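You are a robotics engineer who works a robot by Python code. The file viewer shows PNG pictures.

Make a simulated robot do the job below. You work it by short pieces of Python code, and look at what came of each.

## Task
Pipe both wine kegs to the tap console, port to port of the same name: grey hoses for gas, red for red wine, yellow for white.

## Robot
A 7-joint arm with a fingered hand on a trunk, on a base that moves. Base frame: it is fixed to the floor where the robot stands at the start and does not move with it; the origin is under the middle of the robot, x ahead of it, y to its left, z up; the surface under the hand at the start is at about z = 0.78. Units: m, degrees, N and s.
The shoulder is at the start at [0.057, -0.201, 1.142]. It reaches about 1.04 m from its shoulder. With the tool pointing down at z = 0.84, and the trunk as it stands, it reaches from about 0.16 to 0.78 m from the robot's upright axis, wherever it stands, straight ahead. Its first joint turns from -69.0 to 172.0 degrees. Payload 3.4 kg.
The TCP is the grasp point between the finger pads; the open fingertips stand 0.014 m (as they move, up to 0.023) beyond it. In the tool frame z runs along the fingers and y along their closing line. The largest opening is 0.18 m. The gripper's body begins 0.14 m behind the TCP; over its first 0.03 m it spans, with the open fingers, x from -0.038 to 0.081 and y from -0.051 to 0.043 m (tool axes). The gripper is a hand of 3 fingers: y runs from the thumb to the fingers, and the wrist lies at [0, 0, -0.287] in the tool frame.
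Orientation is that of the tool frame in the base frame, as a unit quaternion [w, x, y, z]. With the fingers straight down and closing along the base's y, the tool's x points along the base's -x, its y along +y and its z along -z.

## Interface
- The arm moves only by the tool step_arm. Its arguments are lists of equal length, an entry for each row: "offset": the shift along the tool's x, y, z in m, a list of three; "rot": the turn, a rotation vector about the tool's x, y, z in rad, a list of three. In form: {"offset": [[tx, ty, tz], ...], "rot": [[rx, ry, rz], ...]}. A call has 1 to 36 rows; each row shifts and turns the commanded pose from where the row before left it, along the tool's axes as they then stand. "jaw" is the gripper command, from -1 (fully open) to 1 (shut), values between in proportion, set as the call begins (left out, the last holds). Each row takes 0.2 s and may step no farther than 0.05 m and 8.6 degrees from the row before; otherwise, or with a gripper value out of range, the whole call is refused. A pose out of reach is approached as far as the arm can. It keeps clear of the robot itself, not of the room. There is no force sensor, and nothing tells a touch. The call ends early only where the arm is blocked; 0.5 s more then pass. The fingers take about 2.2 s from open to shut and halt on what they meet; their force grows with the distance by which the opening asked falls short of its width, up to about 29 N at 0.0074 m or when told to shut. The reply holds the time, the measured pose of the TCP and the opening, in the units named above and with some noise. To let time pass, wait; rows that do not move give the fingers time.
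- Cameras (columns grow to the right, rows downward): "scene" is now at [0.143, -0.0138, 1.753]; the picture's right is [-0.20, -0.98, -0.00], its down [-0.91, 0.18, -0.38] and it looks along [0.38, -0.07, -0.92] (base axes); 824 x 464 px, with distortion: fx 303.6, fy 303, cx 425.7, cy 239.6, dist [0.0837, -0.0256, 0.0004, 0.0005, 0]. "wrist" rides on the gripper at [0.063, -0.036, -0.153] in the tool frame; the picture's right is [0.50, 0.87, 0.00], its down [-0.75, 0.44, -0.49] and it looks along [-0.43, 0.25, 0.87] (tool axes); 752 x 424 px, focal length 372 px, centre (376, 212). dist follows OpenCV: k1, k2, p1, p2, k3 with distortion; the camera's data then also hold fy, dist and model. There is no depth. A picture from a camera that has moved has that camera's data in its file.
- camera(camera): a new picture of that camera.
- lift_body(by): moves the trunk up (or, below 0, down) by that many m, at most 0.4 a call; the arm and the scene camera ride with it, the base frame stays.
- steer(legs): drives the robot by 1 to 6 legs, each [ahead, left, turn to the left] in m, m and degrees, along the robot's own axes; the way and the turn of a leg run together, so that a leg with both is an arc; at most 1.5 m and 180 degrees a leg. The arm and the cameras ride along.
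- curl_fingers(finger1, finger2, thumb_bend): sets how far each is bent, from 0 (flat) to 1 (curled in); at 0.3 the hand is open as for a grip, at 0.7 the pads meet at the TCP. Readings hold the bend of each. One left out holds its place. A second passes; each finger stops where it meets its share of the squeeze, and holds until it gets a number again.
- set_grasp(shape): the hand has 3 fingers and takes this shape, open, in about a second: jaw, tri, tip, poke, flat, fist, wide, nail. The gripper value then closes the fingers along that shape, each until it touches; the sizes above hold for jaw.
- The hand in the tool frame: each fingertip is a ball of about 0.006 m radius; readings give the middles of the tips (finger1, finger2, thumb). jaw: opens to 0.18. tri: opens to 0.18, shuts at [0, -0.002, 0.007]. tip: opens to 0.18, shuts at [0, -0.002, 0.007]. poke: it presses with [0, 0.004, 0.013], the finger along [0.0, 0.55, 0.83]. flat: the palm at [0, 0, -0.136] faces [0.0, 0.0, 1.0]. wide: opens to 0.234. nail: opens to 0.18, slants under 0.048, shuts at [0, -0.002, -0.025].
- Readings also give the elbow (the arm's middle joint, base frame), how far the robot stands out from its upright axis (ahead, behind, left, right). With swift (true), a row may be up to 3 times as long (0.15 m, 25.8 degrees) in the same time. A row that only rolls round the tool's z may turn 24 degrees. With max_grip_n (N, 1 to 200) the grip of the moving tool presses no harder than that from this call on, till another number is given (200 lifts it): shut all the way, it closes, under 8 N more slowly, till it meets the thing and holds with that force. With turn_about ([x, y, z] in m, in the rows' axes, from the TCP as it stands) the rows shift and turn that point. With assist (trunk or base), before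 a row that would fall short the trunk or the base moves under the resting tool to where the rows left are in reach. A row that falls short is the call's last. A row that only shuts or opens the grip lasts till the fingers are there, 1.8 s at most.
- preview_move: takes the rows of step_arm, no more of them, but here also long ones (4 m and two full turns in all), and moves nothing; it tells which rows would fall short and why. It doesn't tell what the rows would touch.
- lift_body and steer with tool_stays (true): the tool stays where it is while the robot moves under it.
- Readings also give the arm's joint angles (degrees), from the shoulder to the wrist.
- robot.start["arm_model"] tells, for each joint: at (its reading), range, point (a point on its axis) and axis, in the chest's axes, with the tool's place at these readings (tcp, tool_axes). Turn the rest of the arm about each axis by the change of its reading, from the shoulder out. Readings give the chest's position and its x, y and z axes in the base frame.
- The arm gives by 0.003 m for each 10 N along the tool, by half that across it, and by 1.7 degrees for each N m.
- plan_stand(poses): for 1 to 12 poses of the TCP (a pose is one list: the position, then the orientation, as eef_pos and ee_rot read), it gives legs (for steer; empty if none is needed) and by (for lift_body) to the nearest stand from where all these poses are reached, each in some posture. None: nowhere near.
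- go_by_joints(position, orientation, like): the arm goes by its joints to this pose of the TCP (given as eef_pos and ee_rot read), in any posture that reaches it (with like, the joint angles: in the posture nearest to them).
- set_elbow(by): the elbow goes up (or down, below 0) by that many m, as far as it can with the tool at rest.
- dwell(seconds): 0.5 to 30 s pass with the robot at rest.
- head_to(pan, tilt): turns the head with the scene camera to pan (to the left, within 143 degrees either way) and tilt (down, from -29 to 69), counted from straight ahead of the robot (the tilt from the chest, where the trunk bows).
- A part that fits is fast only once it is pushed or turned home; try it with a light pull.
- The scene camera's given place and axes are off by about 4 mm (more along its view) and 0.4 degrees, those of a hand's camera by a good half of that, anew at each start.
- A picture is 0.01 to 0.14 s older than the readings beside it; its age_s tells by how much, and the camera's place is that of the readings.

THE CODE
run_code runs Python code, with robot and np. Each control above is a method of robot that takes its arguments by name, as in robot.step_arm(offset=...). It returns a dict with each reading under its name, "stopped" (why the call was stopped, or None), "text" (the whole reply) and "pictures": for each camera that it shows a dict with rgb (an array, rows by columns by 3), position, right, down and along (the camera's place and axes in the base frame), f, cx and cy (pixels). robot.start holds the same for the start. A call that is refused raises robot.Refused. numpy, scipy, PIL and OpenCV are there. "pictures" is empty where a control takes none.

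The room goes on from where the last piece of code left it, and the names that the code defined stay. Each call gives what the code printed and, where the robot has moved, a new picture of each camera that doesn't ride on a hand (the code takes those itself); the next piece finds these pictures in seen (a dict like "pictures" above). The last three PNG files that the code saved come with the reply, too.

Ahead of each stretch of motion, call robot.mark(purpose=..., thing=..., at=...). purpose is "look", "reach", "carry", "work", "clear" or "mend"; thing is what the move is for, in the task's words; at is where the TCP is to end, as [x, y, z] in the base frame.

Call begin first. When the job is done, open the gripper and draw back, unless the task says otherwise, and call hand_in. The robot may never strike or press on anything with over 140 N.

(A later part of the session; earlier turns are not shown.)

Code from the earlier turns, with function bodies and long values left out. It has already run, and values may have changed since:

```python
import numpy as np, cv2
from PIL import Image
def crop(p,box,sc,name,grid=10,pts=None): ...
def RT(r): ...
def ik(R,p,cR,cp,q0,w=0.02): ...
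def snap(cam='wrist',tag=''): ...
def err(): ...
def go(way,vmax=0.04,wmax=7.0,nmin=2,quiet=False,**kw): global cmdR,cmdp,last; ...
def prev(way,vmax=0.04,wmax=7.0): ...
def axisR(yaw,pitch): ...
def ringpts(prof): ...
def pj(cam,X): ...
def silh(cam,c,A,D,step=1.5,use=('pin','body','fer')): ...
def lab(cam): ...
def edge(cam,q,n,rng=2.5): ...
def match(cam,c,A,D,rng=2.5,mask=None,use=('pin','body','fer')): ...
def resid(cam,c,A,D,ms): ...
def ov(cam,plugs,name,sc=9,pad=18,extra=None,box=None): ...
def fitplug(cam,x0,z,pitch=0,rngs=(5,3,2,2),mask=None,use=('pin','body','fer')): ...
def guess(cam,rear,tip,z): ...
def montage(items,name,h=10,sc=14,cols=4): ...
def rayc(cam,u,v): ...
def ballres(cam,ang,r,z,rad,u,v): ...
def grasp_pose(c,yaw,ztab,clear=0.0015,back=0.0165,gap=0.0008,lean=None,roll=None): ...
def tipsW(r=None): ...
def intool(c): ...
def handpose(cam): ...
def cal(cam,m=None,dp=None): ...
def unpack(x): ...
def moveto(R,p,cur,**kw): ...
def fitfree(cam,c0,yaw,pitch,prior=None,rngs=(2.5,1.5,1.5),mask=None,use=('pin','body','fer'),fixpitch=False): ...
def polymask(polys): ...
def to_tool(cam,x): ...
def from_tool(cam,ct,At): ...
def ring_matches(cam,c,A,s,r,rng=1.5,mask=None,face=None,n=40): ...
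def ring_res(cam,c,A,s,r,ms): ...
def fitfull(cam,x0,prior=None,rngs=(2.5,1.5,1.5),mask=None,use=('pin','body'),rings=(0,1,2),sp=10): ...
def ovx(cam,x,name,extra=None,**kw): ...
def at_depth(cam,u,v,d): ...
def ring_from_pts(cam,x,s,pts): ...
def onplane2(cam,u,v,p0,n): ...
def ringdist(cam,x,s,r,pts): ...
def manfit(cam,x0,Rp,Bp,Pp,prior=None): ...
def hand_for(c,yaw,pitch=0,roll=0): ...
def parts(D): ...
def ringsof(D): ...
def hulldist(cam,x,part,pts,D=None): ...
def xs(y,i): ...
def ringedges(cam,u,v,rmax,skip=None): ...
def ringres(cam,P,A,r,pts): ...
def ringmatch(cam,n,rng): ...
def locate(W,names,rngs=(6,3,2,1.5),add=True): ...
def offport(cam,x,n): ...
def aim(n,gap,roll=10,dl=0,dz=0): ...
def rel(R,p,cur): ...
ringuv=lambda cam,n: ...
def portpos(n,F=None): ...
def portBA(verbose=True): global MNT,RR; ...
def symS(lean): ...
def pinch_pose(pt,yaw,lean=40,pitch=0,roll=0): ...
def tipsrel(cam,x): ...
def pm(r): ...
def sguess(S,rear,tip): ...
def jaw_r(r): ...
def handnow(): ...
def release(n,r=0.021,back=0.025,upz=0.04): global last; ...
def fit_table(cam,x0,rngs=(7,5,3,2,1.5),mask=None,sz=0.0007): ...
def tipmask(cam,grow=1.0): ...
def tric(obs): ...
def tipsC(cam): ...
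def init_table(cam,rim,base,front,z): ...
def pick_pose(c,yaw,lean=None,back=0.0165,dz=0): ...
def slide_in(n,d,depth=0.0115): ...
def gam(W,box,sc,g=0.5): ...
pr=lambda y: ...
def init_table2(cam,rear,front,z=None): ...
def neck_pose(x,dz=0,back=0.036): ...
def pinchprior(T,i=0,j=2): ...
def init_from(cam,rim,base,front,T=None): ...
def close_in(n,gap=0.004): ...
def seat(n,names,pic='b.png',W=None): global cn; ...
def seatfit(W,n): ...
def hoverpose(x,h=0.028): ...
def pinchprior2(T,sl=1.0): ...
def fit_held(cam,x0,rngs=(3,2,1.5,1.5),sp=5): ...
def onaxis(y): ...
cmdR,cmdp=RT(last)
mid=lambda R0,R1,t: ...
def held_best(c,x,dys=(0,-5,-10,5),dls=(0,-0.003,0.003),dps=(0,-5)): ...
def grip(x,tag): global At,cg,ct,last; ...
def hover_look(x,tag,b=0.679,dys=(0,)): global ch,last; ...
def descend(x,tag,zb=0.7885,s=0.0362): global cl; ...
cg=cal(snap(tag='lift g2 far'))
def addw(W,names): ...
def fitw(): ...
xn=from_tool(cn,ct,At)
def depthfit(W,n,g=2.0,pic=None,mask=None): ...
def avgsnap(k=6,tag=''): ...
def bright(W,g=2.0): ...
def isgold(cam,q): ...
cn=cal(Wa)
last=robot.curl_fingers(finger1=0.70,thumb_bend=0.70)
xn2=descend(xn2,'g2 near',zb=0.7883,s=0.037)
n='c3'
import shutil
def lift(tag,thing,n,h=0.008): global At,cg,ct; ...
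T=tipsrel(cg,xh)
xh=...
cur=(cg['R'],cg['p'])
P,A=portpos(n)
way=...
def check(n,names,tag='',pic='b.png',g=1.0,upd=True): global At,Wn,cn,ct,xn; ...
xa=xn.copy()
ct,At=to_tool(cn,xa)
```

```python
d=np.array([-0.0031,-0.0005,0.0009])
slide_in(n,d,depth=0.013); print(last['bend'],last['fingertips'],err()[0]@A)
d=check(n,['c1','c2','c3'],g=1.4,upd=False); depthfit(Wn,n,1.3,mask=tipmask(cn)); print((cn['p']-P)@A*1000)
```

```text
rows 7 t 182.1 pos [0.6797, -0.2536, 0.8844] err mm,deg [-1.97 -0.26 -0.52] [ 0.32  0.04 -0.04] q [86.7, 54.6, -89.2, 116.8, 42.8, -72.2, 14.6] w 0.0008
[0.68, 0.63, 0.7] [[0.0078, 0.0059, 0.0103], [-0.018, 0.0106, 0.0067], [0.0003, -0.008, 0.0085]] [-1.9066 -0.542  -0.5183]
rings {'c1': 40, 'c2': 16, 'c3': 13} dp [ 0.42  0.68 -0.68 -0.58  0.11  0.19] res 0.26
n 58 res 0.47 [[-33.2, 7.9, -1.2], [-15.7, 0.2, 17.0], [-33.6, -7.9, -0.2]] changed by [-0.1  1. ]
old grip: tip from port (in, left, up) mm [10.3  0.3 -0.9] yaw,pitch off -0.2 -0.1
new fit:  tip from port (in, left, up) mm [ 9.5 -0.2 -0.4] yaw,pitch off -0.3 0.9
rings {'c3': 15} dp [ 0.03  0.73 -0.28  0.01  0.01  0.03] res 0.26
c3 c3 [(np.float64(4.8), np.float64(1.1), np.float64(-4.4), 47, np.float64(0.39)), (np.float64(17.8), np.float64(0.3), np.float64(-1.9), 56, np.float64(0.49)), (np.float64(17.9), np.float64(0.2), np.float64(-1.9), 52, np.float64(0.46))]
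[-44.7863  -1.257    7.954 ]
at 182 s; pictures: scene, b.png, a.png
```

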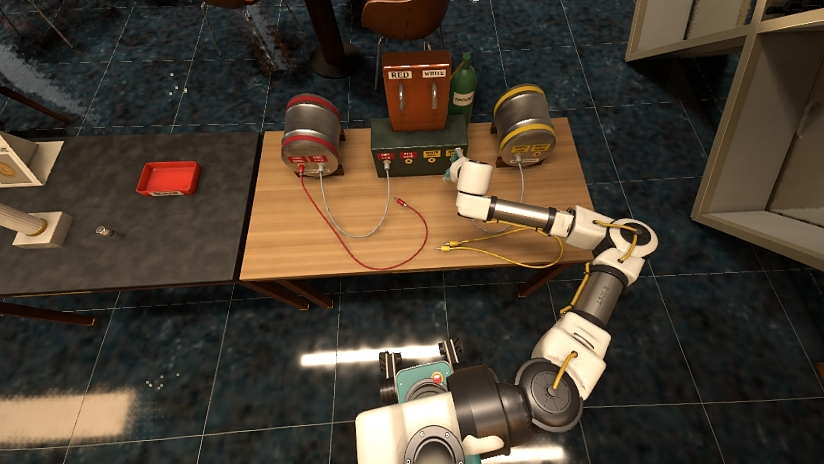

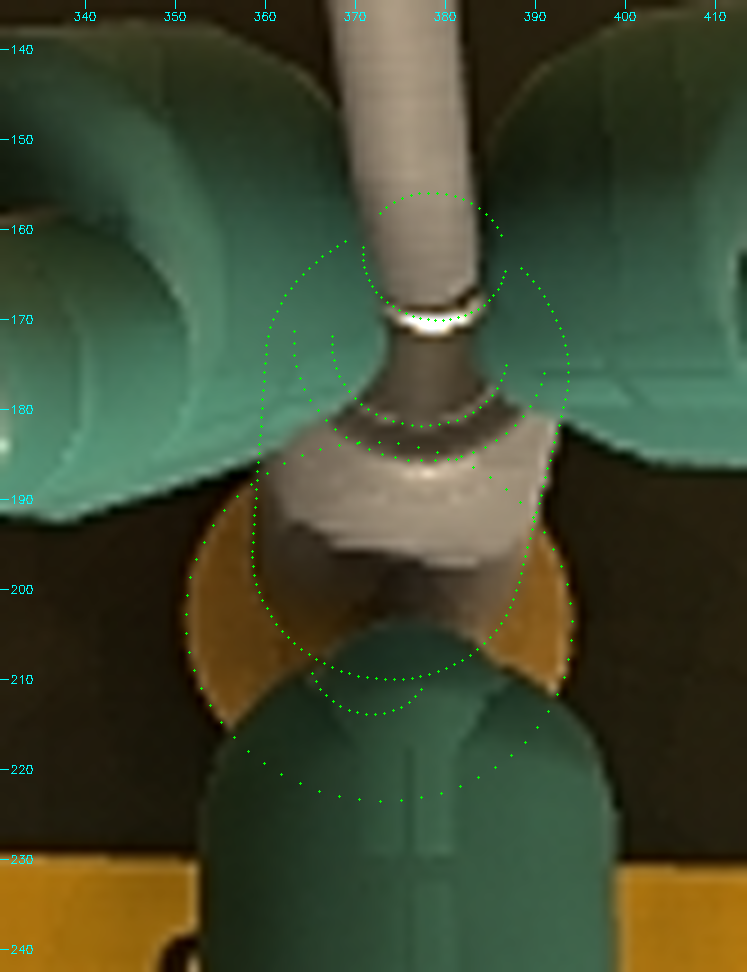

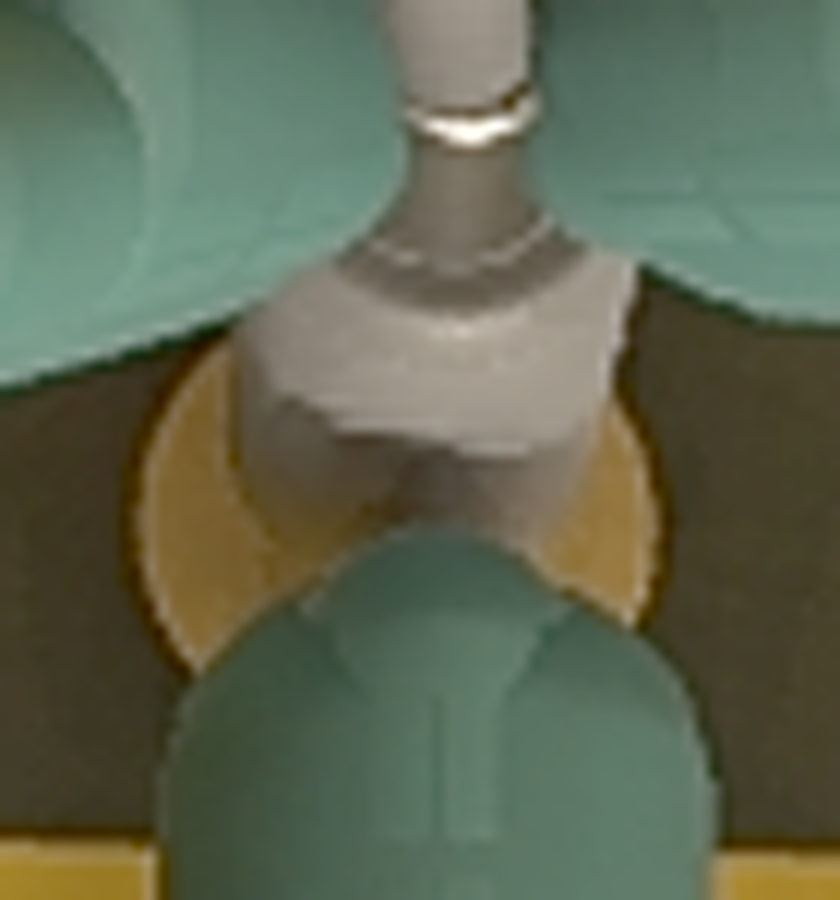

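```python
def home(n,thing,push,dl=0,dz=-0.0003):
    global Wp
    P,A=portpos(n)
    robot.mark(purpose='work',thing=thing+': press it home',at=(cmdp+A@[push-0.006,dl,dz]).tolist())
    go([(cmdR,cmdp+A@[push,dl,dz])],vmax=0.003); print('TCP',((RT(last)[1]-P)@A*1000).round(1),'lag',(err()[0]@A).round(1),last['bend'],last['fingertips'])
    Wp=avgsnap(4,n+' home'); Wp['dp']=Wn['dp']; depthfit(Wp,n,1.4,mask=tipmask(cal(Wp)),pic='b.png')
def pull(n,thing,back=0.016):
    global Wq
    P,A=portpos(n)
    robot.mark(purpose='work',thing=thing+': light pull to check that it holds',at=(cmdp+A@[-back+0.003,0,0]).tolist())
    go([(cmdR,cmdp+A@[-back,0,0])],vmax=0.005); print('TCP',((RT(last)[1]-P)@A*1000).round(1),'lag',(err()[0]@A).round(1),last['bend'],last['fingertips'])
    Wq=avgsnap(4,n+' pull'); Wq['dp']=Wp['dp']; depthfit(Wq,n,1.4,mask=tipmask(cal(Wq)),pic='b.png')
    Image.fromarray(np.hstack([gam(w,(340,145,410,225),9,0.55) for w in (Wp,Wq)])).save('a.png')
home(n,'grey hose plug in the console WHITE GAS port',0.015)
Image.fromarray(gam(Wp,(340,145,410,225),11,0.55)).save('a.png')
```

```text
rows 8 t 184.3 pos [0.691, -0.2555, 0.8842] err mm,deg [-5.5   0.04 -0.42] [0.34 0.27 0.11] q [86.8, 53.4, -88.9, 114.0, 43.7, -71.3, 13.0] w 0.0
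TCP [-32.7  -2.2   8.2] lag [-5.5 -0.8 -0.4] [0.68, 0.63, 0.7] [[0.0076, 0.007, 0.0085], [-0.018, 0.0106, 0.0067], [-0.0001, -0.0058, 0.0072]]
rings {'c3': 11} dp [-0.01  0.31 -0.41  0.    0.01  0.01] res 0.21
c3 home c3 [(np.float64(18.6), np.float64(-1.3), np.float64(-1.1), 45, np.float64(0.4)), (np.float64(18.9), np.float64(-2.7), np.float64(3.0), 32, np.float64(0.43)), (np.float64(18.8), np.float64(-2.9), np.float64(2.8), 34, np.float64(0.49))]
at 184 s; pictures: scene, b.png, a.png
```

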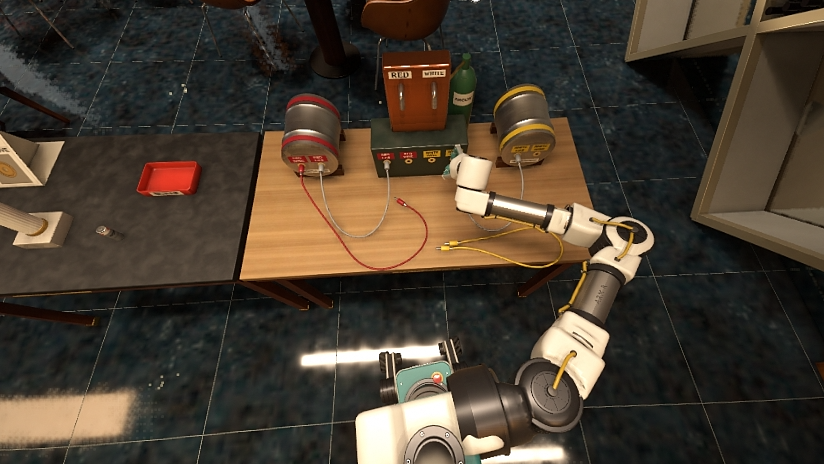

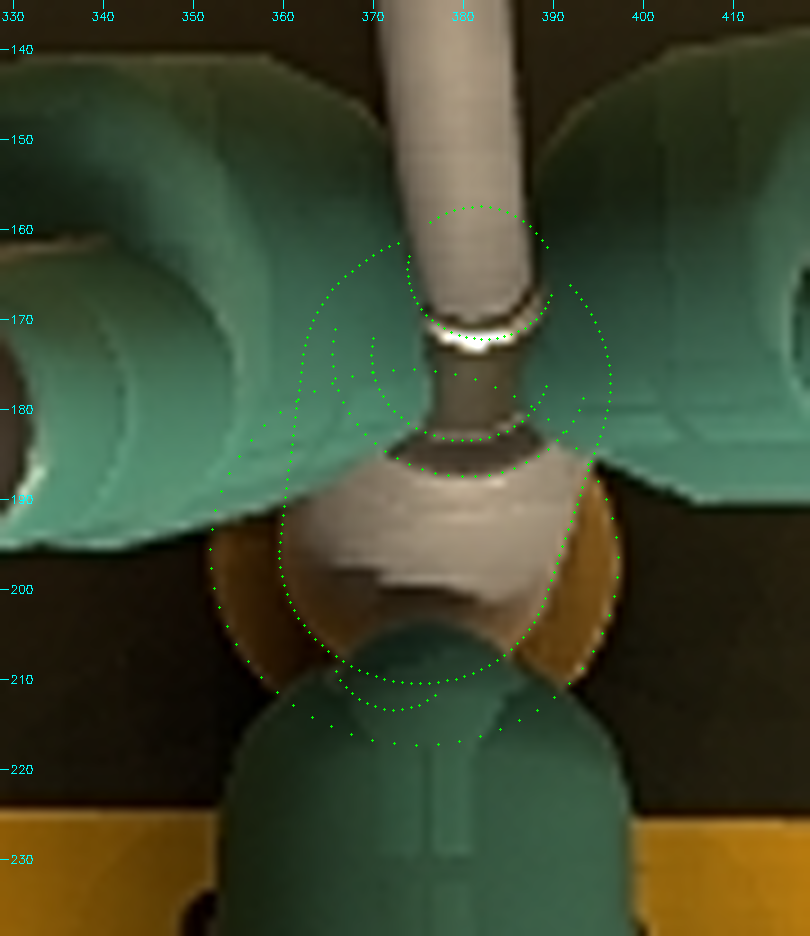

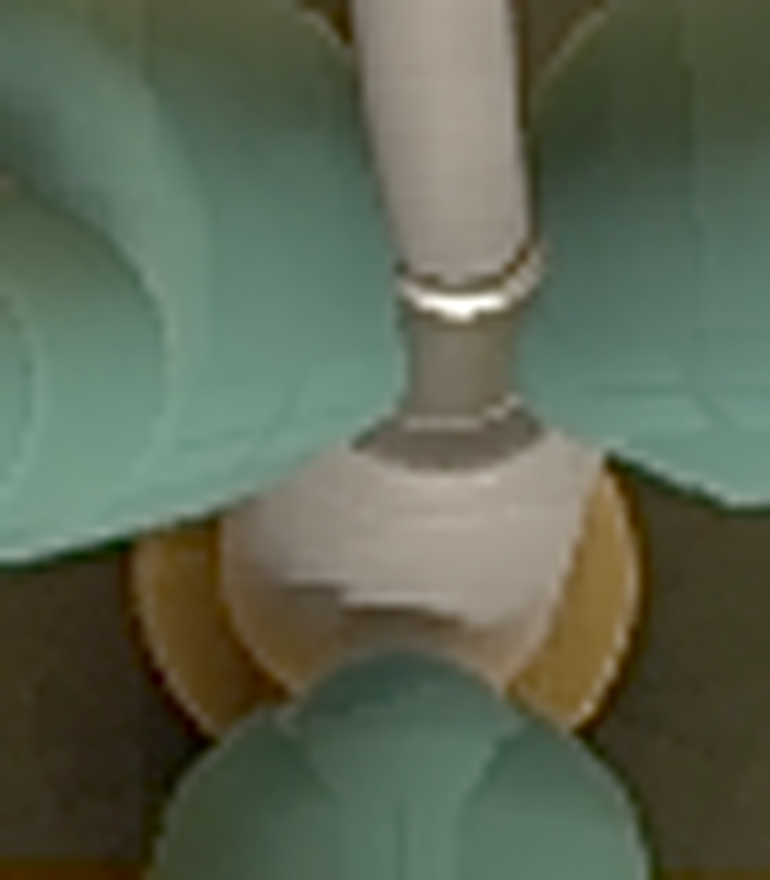

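```python
pull(n,'grey hose plug in the console WHITE GAS port',0.0155)
```

```text
rows 6 t 186.1 pos [0.6834, -0.2539, 0.8865] err mm,deg [ 2.23 -0.63  1.88] [ 0.4  -0.38  0.08] q [87.6, 54.5, -90.1, 116.6, 42.6, -71.8, 15.0] w 0.0
TCP [-40.5  -1.7  10.5] lag [ 2.3 -0.3  1.9] [0.7, 0.63, 0.7] [[0.0036, 0.0055, 0.0073], [-0.018, 0.0106, 0.0067], [-0.0002, -0.0091, 0.0081]]
rings {'c3': 15} dp [ 0.1   0.48 -0.53  0.01  0.02  0.02] res 0.2
c3 pull c3 [(np.float64(17.0), np.float64(-0.1), np.float64(1.0), 37, np.float64(0.33)), (np.float64(17.9), np.float64(-0.1), np.float64(1.8), 38, np.float64(0.42)), (np.float64(17.1), np.float64(-0.0), np.float64(1.2), 36, np.float64(0.4))]
at 186 s; pictures: scene, b.png, a.png
```

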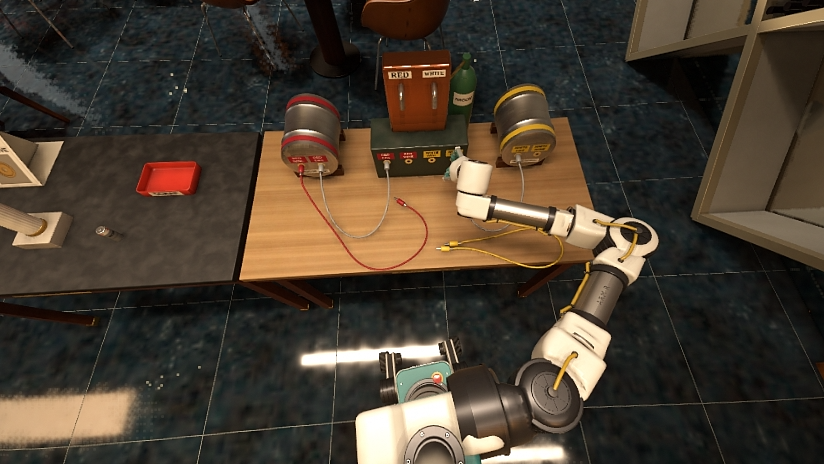

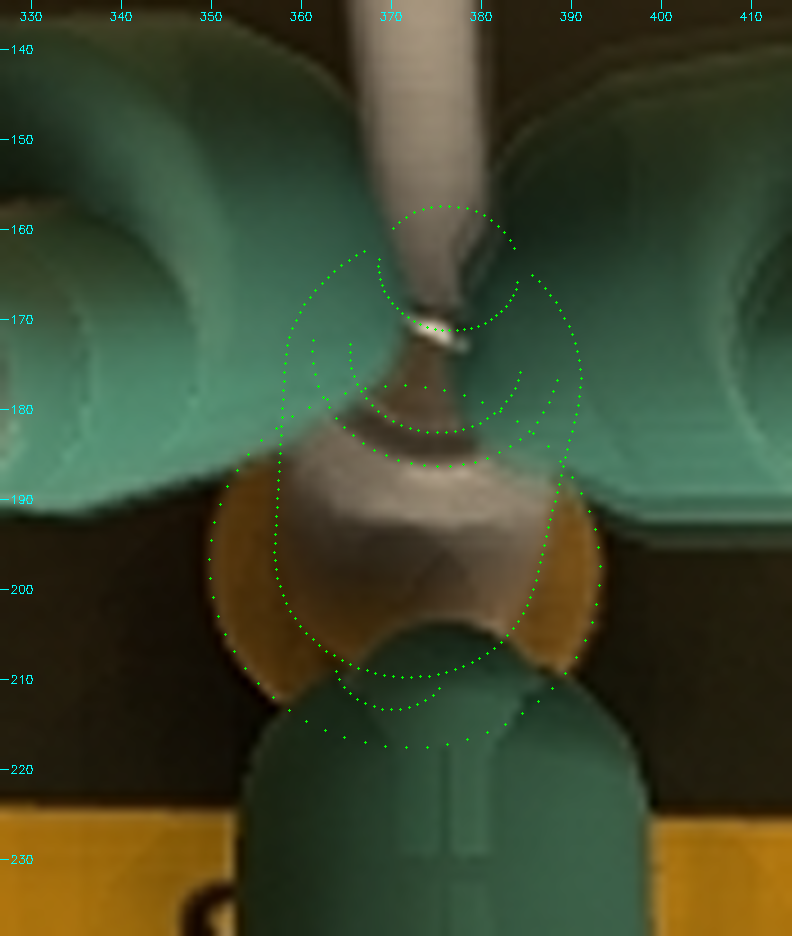

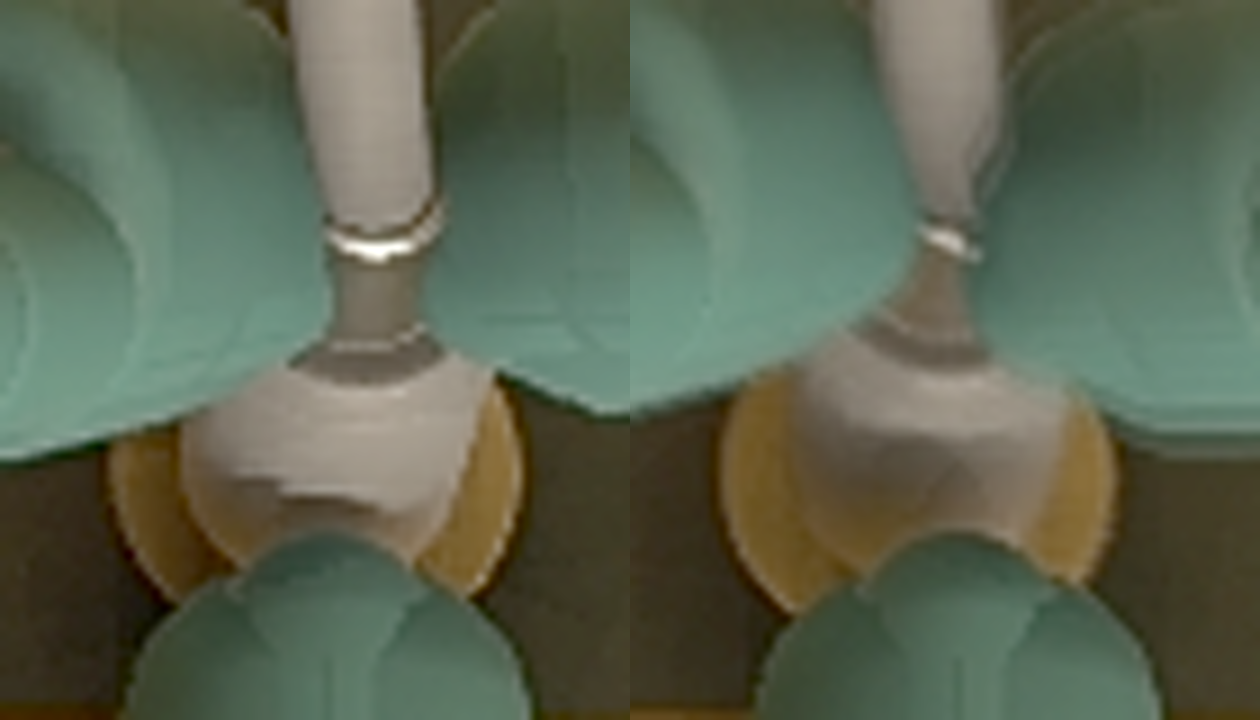

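```python
def scene(tag,k=4):
    Ss=[snap('scene',tag) for _ in range(k)]; S=dict(Ss[-1]); S['rgb']=np.round(np.mean([s['rgb'] for s in Ss],0)).astype(np.uint8); return S
release(n,r=0.0205,back=0.03,upz=0.045)
W=avgsnap(3,'c3 released'); locate(W,['c1','c2','c3'],add=False); depthfit(W,n,1.3,pic='b.png')
S=scene('after c3'); crop(S,(385,185,430,219),24,'a.png',grid=5); crop(S,(360,140,600,280),6,'c.png',grid=20)
```

```text
None 187.8 (array([-2.0957, -0.5321, -1.2183]), array([ 0.1507, -0.2901,  0.1364])) [[0.0178, 0.0108, 0.0067], [-0.0185, 0.0099, 0.0069], [-0.0003, -0.0207, 0.0076]]
rings {'c1': 13, 'c3': 28} dp [ 0.46 -0.33 -1.08  0.36 -0.03 -0.39] res 0.28
rings {'c3': 26} dp [-0.33 -0.23 -0.75 -0.01  0.08 -0.02] res 0.22
c3 released c3 [(np.float64(16.2), np.float64(0.5), np.float64(0.4), 123, np.float64(0.42)), (np.float64(16.2), np.float64(0.5), np.float64(0.4), 123, np.float64(0.42)), (np.float64(16.3), np.float64(0.6), np.float64(0.7), 125, np.float64(0.46))]
at 188 s; pictures: scene, b.png, a.png, c.png
```

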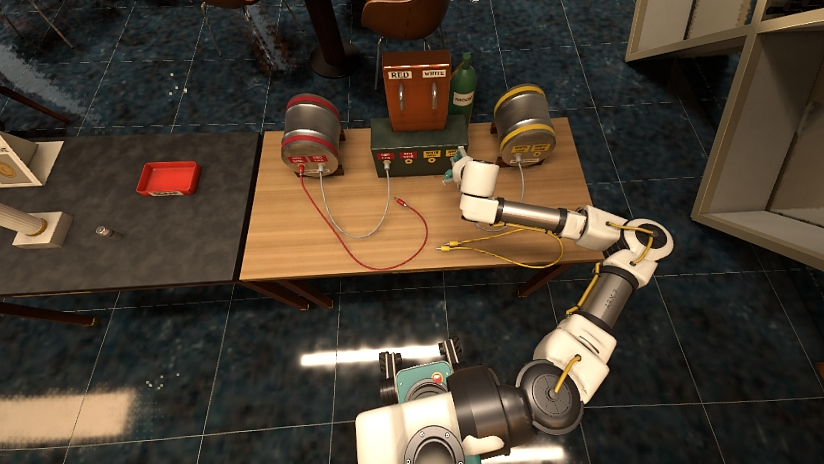

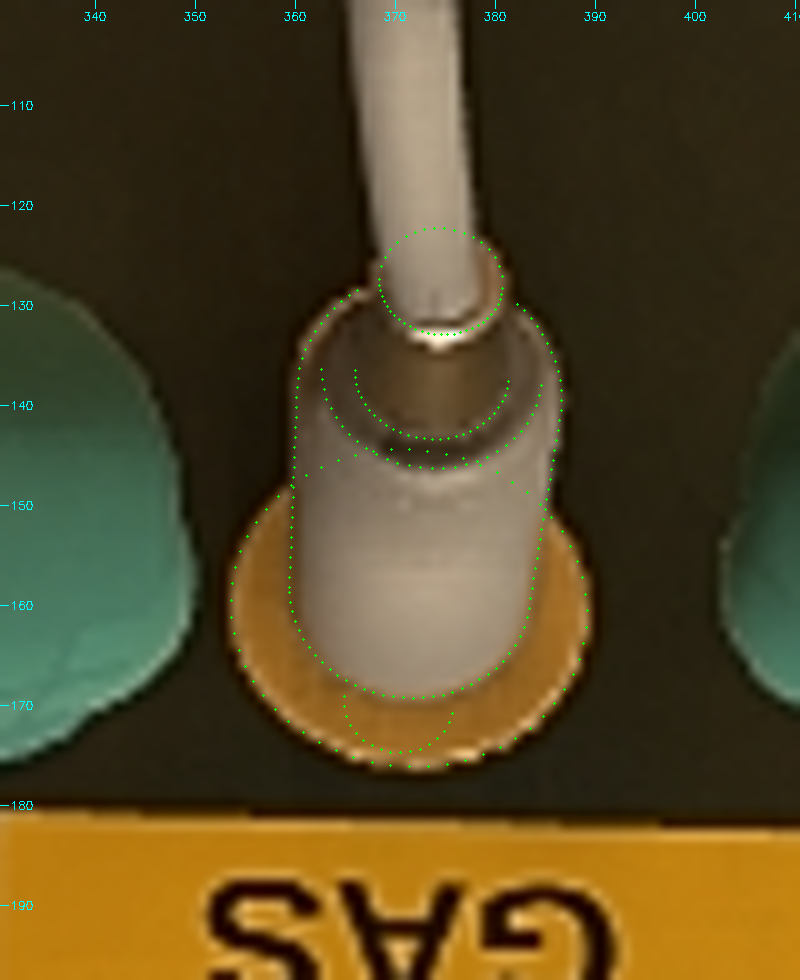

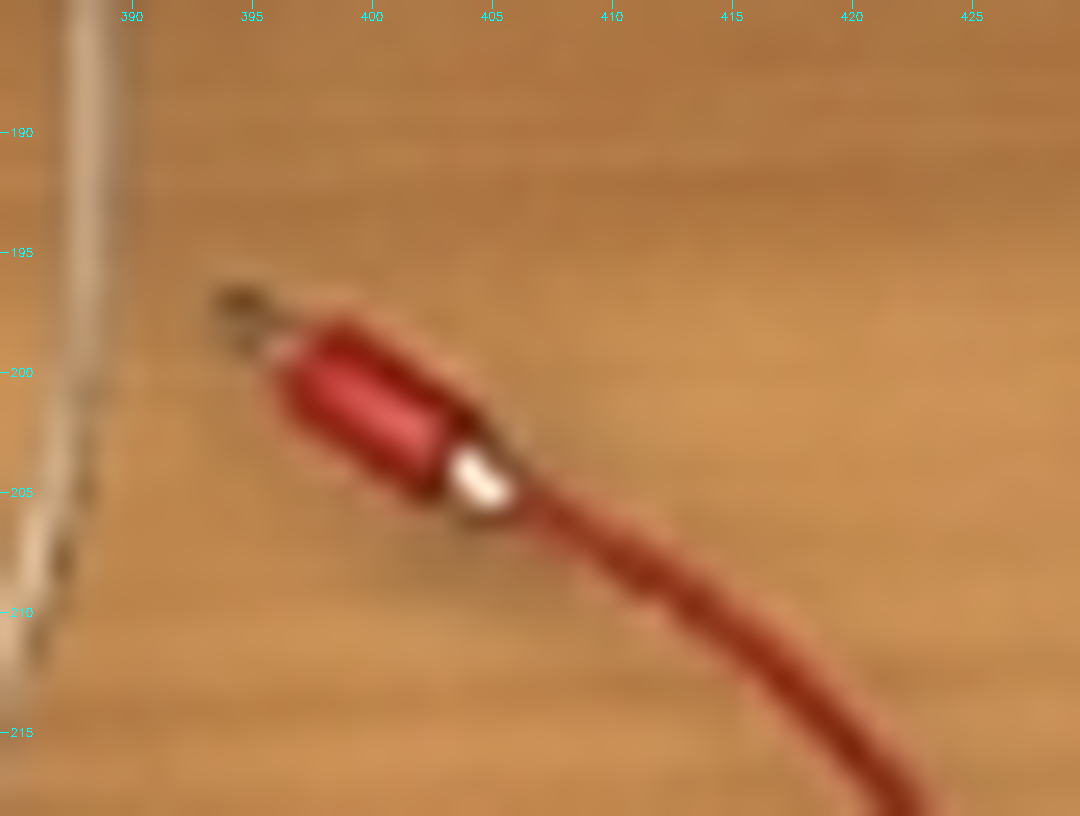

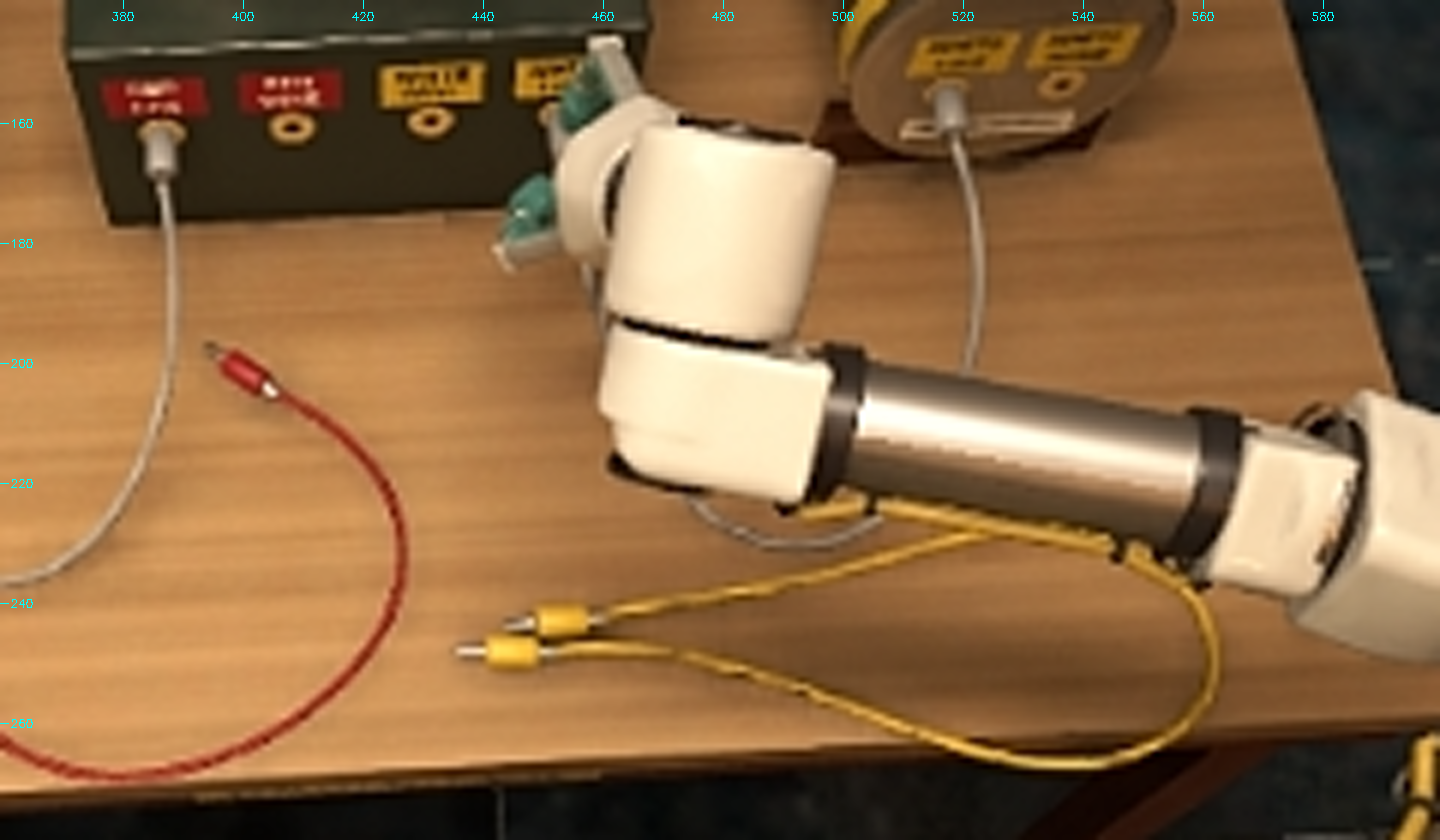

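```python
xr2=sguess(S,(403,203.7),(393.7,197)); print(xr2)
Rh,ph=hoverpose(xr2)
way=[(mid(cmdR,Rh,0.45),np.array([0.632,-0.165,0.915])),(mid(cmdR,Rh,0.9),np.array([0.625,-0.085,0.86])),(Rh,ph)]
print(prev(way))
robot.mark(purpose='reach',thing='red hose, other plug',at=neck_pose(xr2)[1].tolist())
go(way)
xr2=hover_look(xr2,'red far',b=0.684,dys=(0,-5,5))
```

```text
[ 0.6528 -0.0432  0.789  39.7812  0.    ]
('every row is in reach\nfingertips at the last pose, as now bent (base frame): [[0.61, -0.055, 0.815], [0.641, -0.054, 0.835], [0.634, -0.083, 0.815]]', 9)
rows 9 t 190.1 pos [0.6238, -0.0686, 0.8271] err mm,deg [-1.63 -2.69 -0.24] [-0.13  0.11 -0.27] q [83.6, 49.0, -93.4, 118.6, 49.8, -50.2, -17.9] w 0.0308
[ 0.6546 -0.0428  0.7881 41.6541  0.0766] 98 0.47 [[-39.4, 10.6, 30.6], [-19.4, -0.0, 47.4], [-39.5, -8.4, 29.8]] [[0.0093, 0.0053, 0.0068], [-0.0185, 0.0099, 0.0069], [-0.0001, -0.0112, 0.0078]]
at 191 s; pictures: scene, a.png
```

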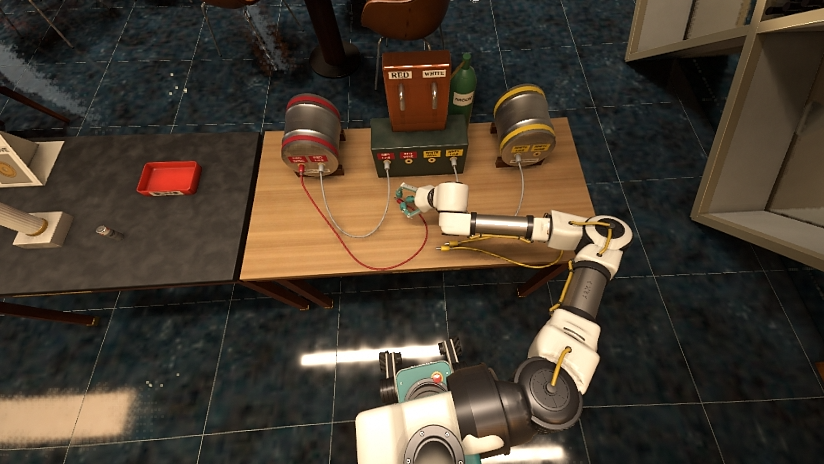

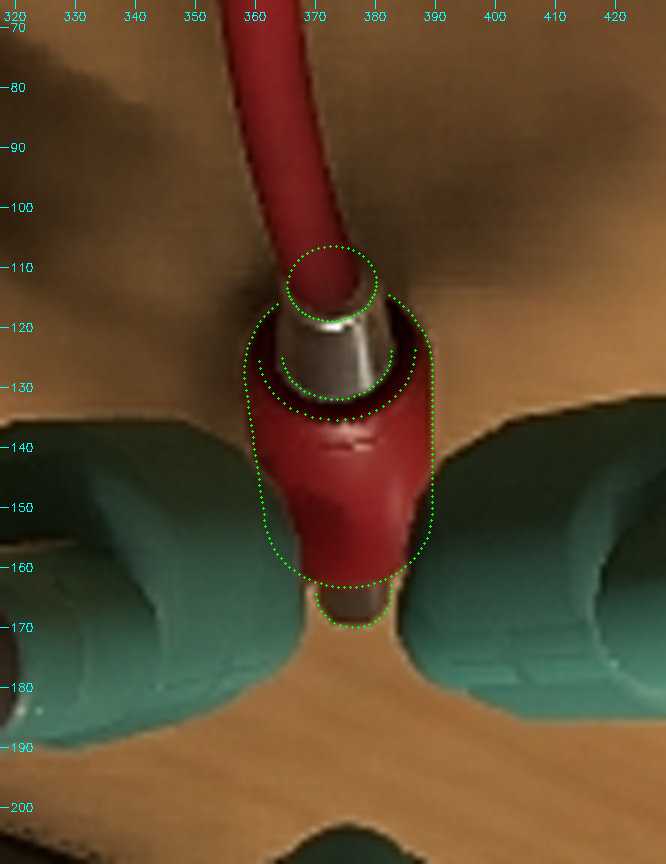

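```python
print(err())
xr2=descend(xr2,'red far',zb=0.7883,s=0.037)
```

```text
(array([-1.2321, -2.5924, -0.1438]), array([-0.1293,  0.1137, -0.2738]))
rows 7 t 193.0 pos [0.6283, -0.067, 0.7975] err mm,deg [ 0.11 -1.85  0.25] [ 0.18  0.18 -0.22] q [80.7, 48.4, -94.2, 115.7, 48.3, -45.9, -21.1] w 0.0044
[ 0.6514 -0.0455  0.7904 40.9827  0.6733] 68 0.47 [[-30.3, 10.0, -2.5], [-11.0, -0.7, 15.2], [-30.4, -9.2, -2.4]] [0.7876 0.8055 0.7876] [[0.0095, 0.0063, 0.0083], [-0.0185, 0.0099, 0.0069], [0.0001, -0.0104, 0.008]]
at 193 s; pictures: scene, a.png
```

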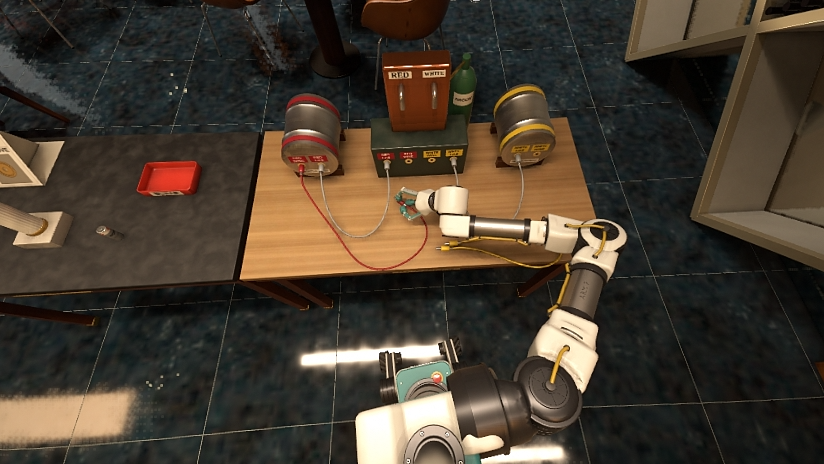

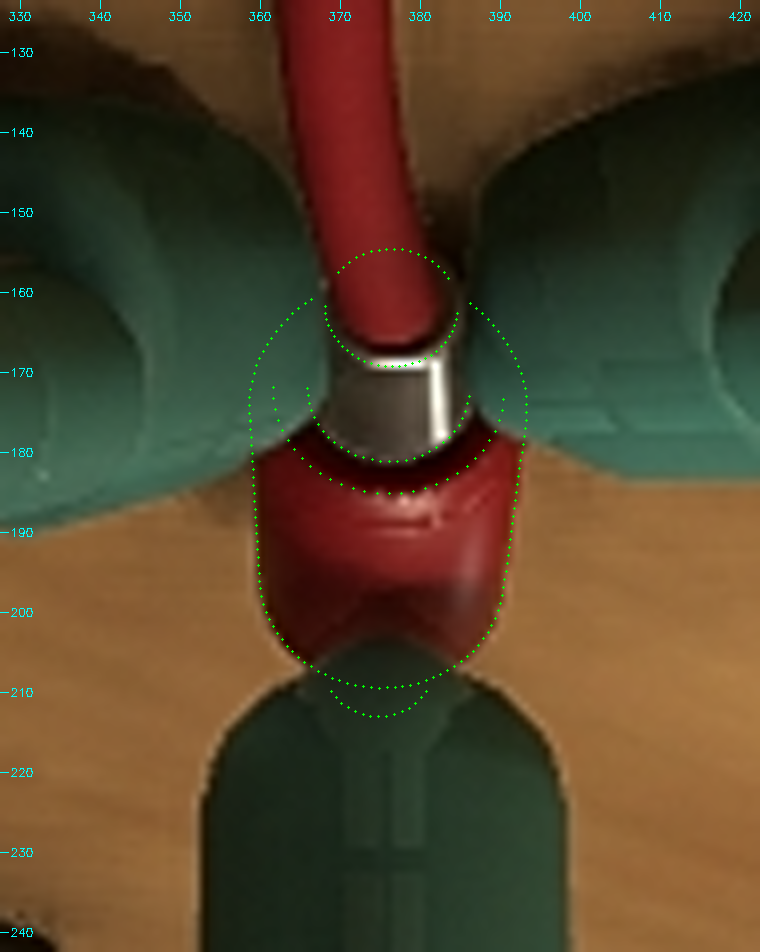

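```python
n='c1'
xh=grip(xr2,'red far'); shutil.copy('a.png','b.png')
T=tipsrel(cg,xh)
if -3.5<(T[0,2]+T[2,2])/2<0.8: xh=lift('red far','red hose, other plug, to the console RED WINE port',n)
```

```text
194.1 [0.68, 0.64, 0.7] [[0.0066, 0.0094, 0.0091], [-0.0185, 0.0099, 0.0069], [-0.0001, -0.005, 0.0079]]
[ 0.6558 -0.0413  0.7901 34.2001  0.0765] 55 0.38 [[-34.0, 7.8, -0.5], [-17.1, -2.3, 15.3], [-33.7, -8.2, -0.6]]
rows 4 t 195.4 pos [0.627, -0.0659, 0.8056] err mm,deg [-1.19 -0.75  0.35] [ 0.18  0.18 -0.22] q [81.4, 48.6, -93.9, 116.2, 49.2, -46.5, -21.2] w 0.0007
[0.68, 0.64, 0.7] [[0.0066, 0.0094, 0.0091], [-0.0185, 0.0099, 0.0069], [-0.0001, -0.005, 0.0079]]
[ 0.6559 -0.041   0.7983 33.8621  0.7244] 54 0.36 [[-34.5, 7.6, -0.2], [-17.5, -2.3, 15.5], [-34.2, -8.3, -0.2]]
changed by [-0.2  0.7]
at 195 s; pictures: scene, b.png, a.png
```

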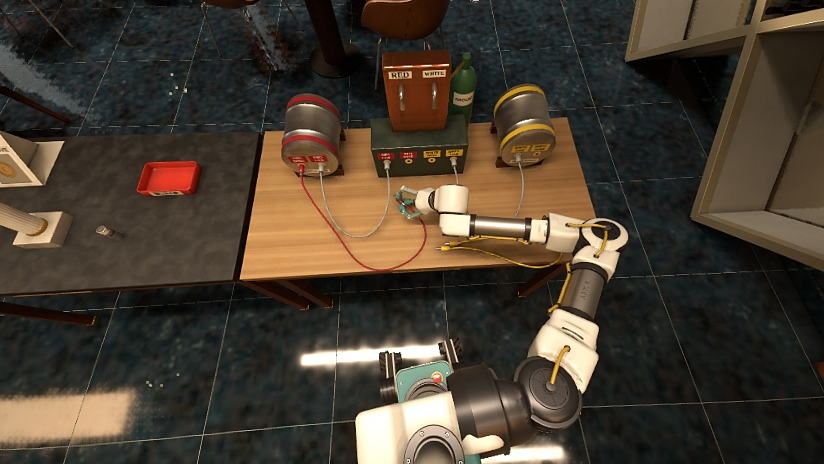

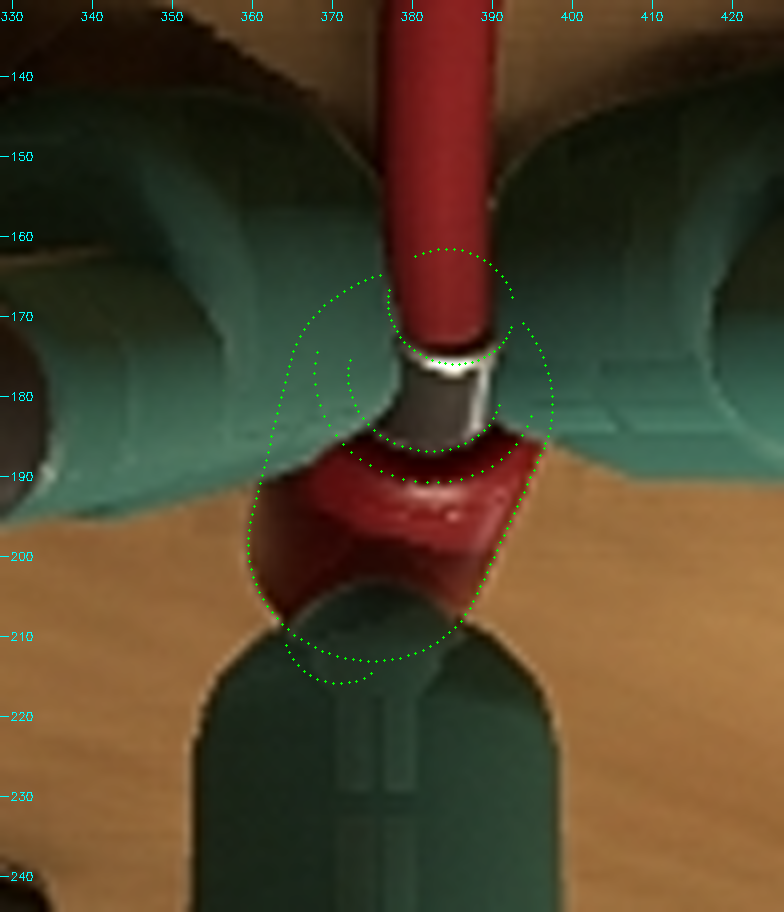

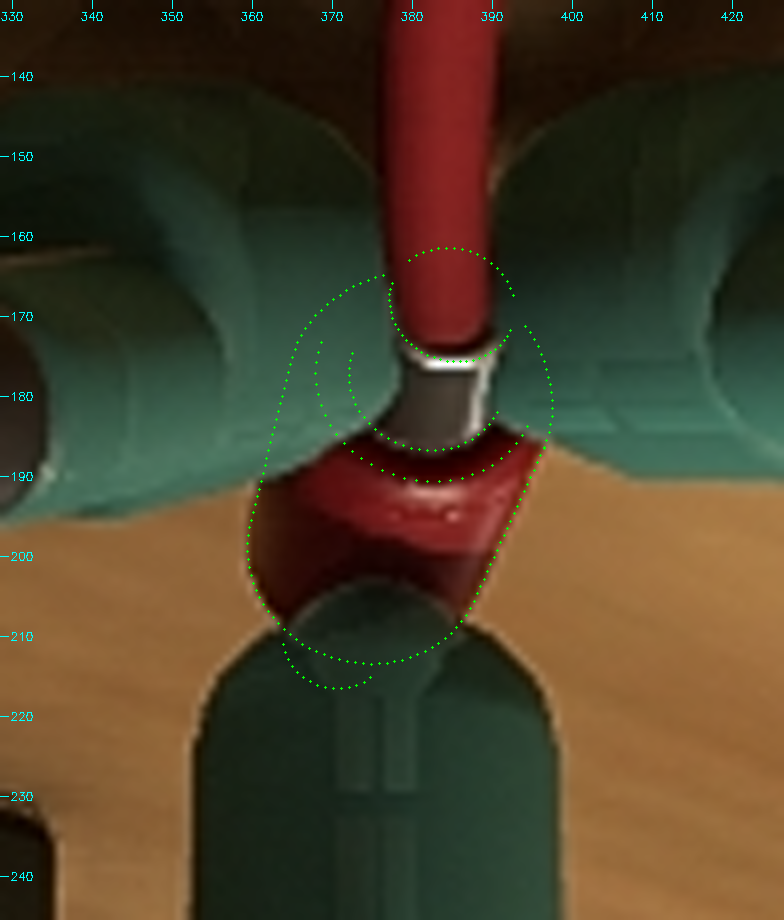

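```python
cur=(cg['R'],cg['p']); P,A=portpos(n)
way=[rel(*hand_for([0.658,-0.056,0.818],28),cur),rel(*hand_for([0.672,-0.087,0.862],5),cur),rel(*aim(n,0.03,0,dl=0.001,dz=-0.001),cur),rel(*aim(n,0.015,0),cur)]
print(prev(way,0.025,6))
go(way,vmax=0.025,wmax=6); print(last['bend'],last['fingertips'])
d=check(n,['c0','c1','c2','c3'],g=1.3)
```

```text
('every row is in reach\nfingertips at the last pose, as now bent (base frame): [[0.681, -0.088, 0.875], [0.696, -0.1, 0.891], [0.679, -0.104, 0.875]]', 10)
rows 10 t 197.9 pos [0.6761, -0.1001, 0.8832] err mm,deg [-0.85 -1.39 -0.26] [ 0.09  0.27 -0.07] q [85.5, 37.0, -88.2, 114.1, 40.4, -81.3, 20.7] w 0.0006
[0.68, 0.64, 0.7] [[0.0066, 0.0094, 0.0091], [-0.0185, 0.0099, 0.0069], [-0.0001, -0.005, 0.0079]]
rings {'c0': 28, 'c1': 12, 'c2': 11, 'c3': 27} dp [ 0.59  0.18 -0.14 -0.66  0.08  0.25] res 0.24
n 56 res 0.39 [[-34.2, 7.7, -0.6], [-16.9, -2.3, 14.8], [-33.9, -8.3, -0.6]] changed by [0.2 0.9]
old grip: tip from port (in, left, up) mm [-14.6   0.2  -1. ] yaw,pitch off 0.2 -0.2
new fit:  tip from port (in, left, up) mm [-14.9   0.3   0.1] yaw,pitch off 0.4 0.7
at 198 s; pictures: scene, b.png, a.png
```

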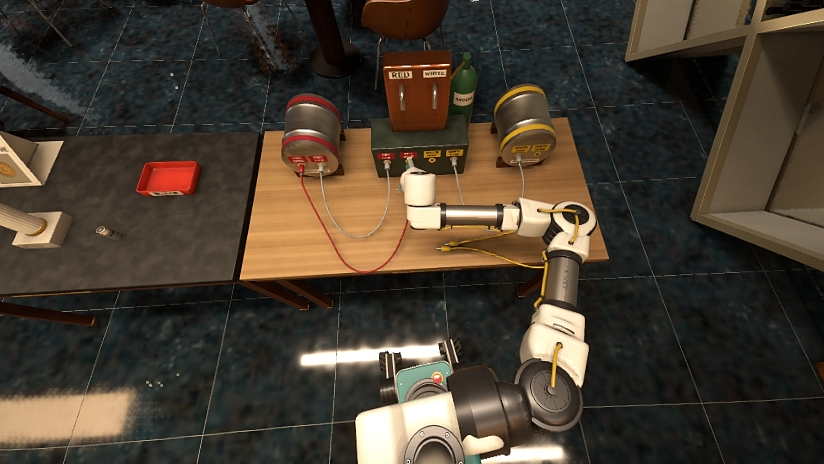

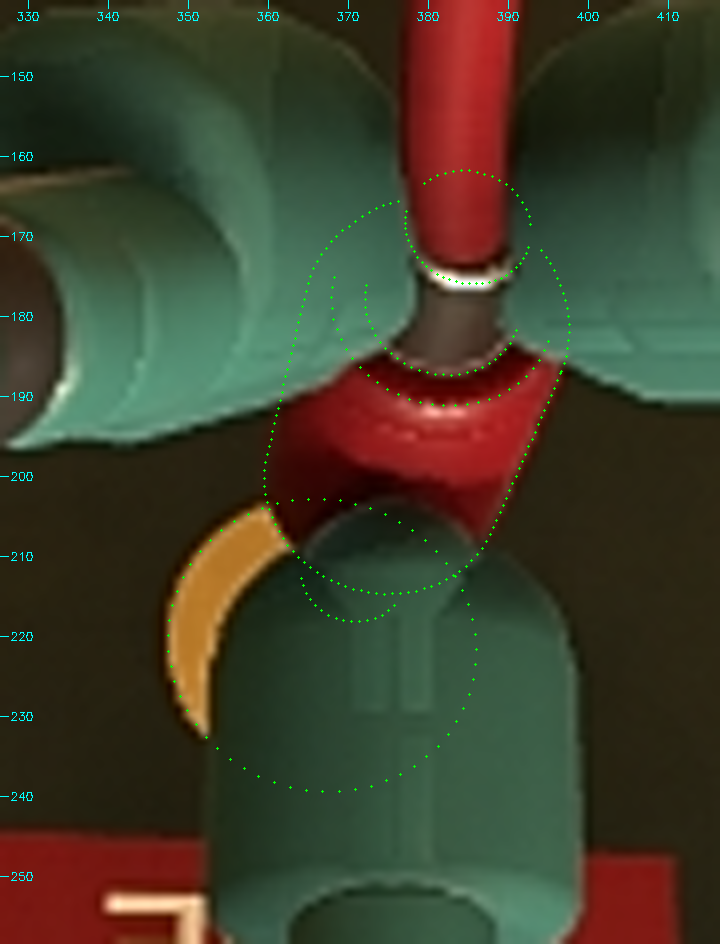

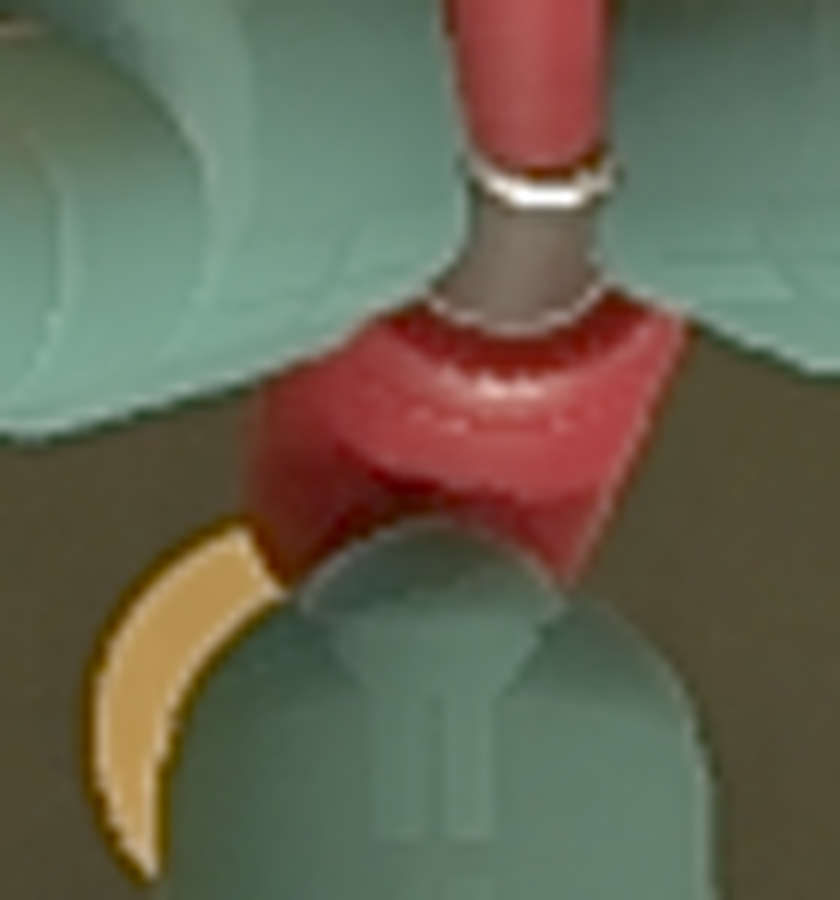

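```python
xa=xn.copy(); xa[2]-=0.0002; xa[4]-=0.3; ct,At=to_tool(cn,xa); offport(cn,xa,n)
go([(cmdR,cmdp+A@[0.0115,-0.0003,0.0002])],vmax=0.005)
d=check(n,['c0','c1','c2','c3'],g=1.3,upd=False)
```

```text
tip from port (in, left, up) mm [-14.9   0.3  -0.2] yaw,pitch off 0.4 0.4
rows 4 t 199.2 pos [0.6887, -0.1012, 0.8828] err mm,deg [ 0.42 -0.51 -0.86] [ 0.01  0.01 -0.02] q [85.6, 36.4, -87.9, 111.9, 40.7, -80.2, 19.4] w 0.0006
rings {'c0': 25, 'c1': 11, 'c3': 32} dp [-0.34  0.08 -0.4  -0.85  0.15  0.27] res 0.21
n 56 res 0.41 [[-34.0, 7.7, -0.7], [-16.6, -2.2, 14.7], [-33.6, -8.2, -0.7]] changed by [-0.1  0.4]
old grip: tip from port (in, left, up) mm [-3.   0.6  0.1] yaw,pitch off 0.4 0.6
new fit:  tip from port (in, left, up) mm [-3.3  0.5  0.6] yaw,pitch off 0.3 1.0
at 199 s; pictures: scene, b.png, a.png
```

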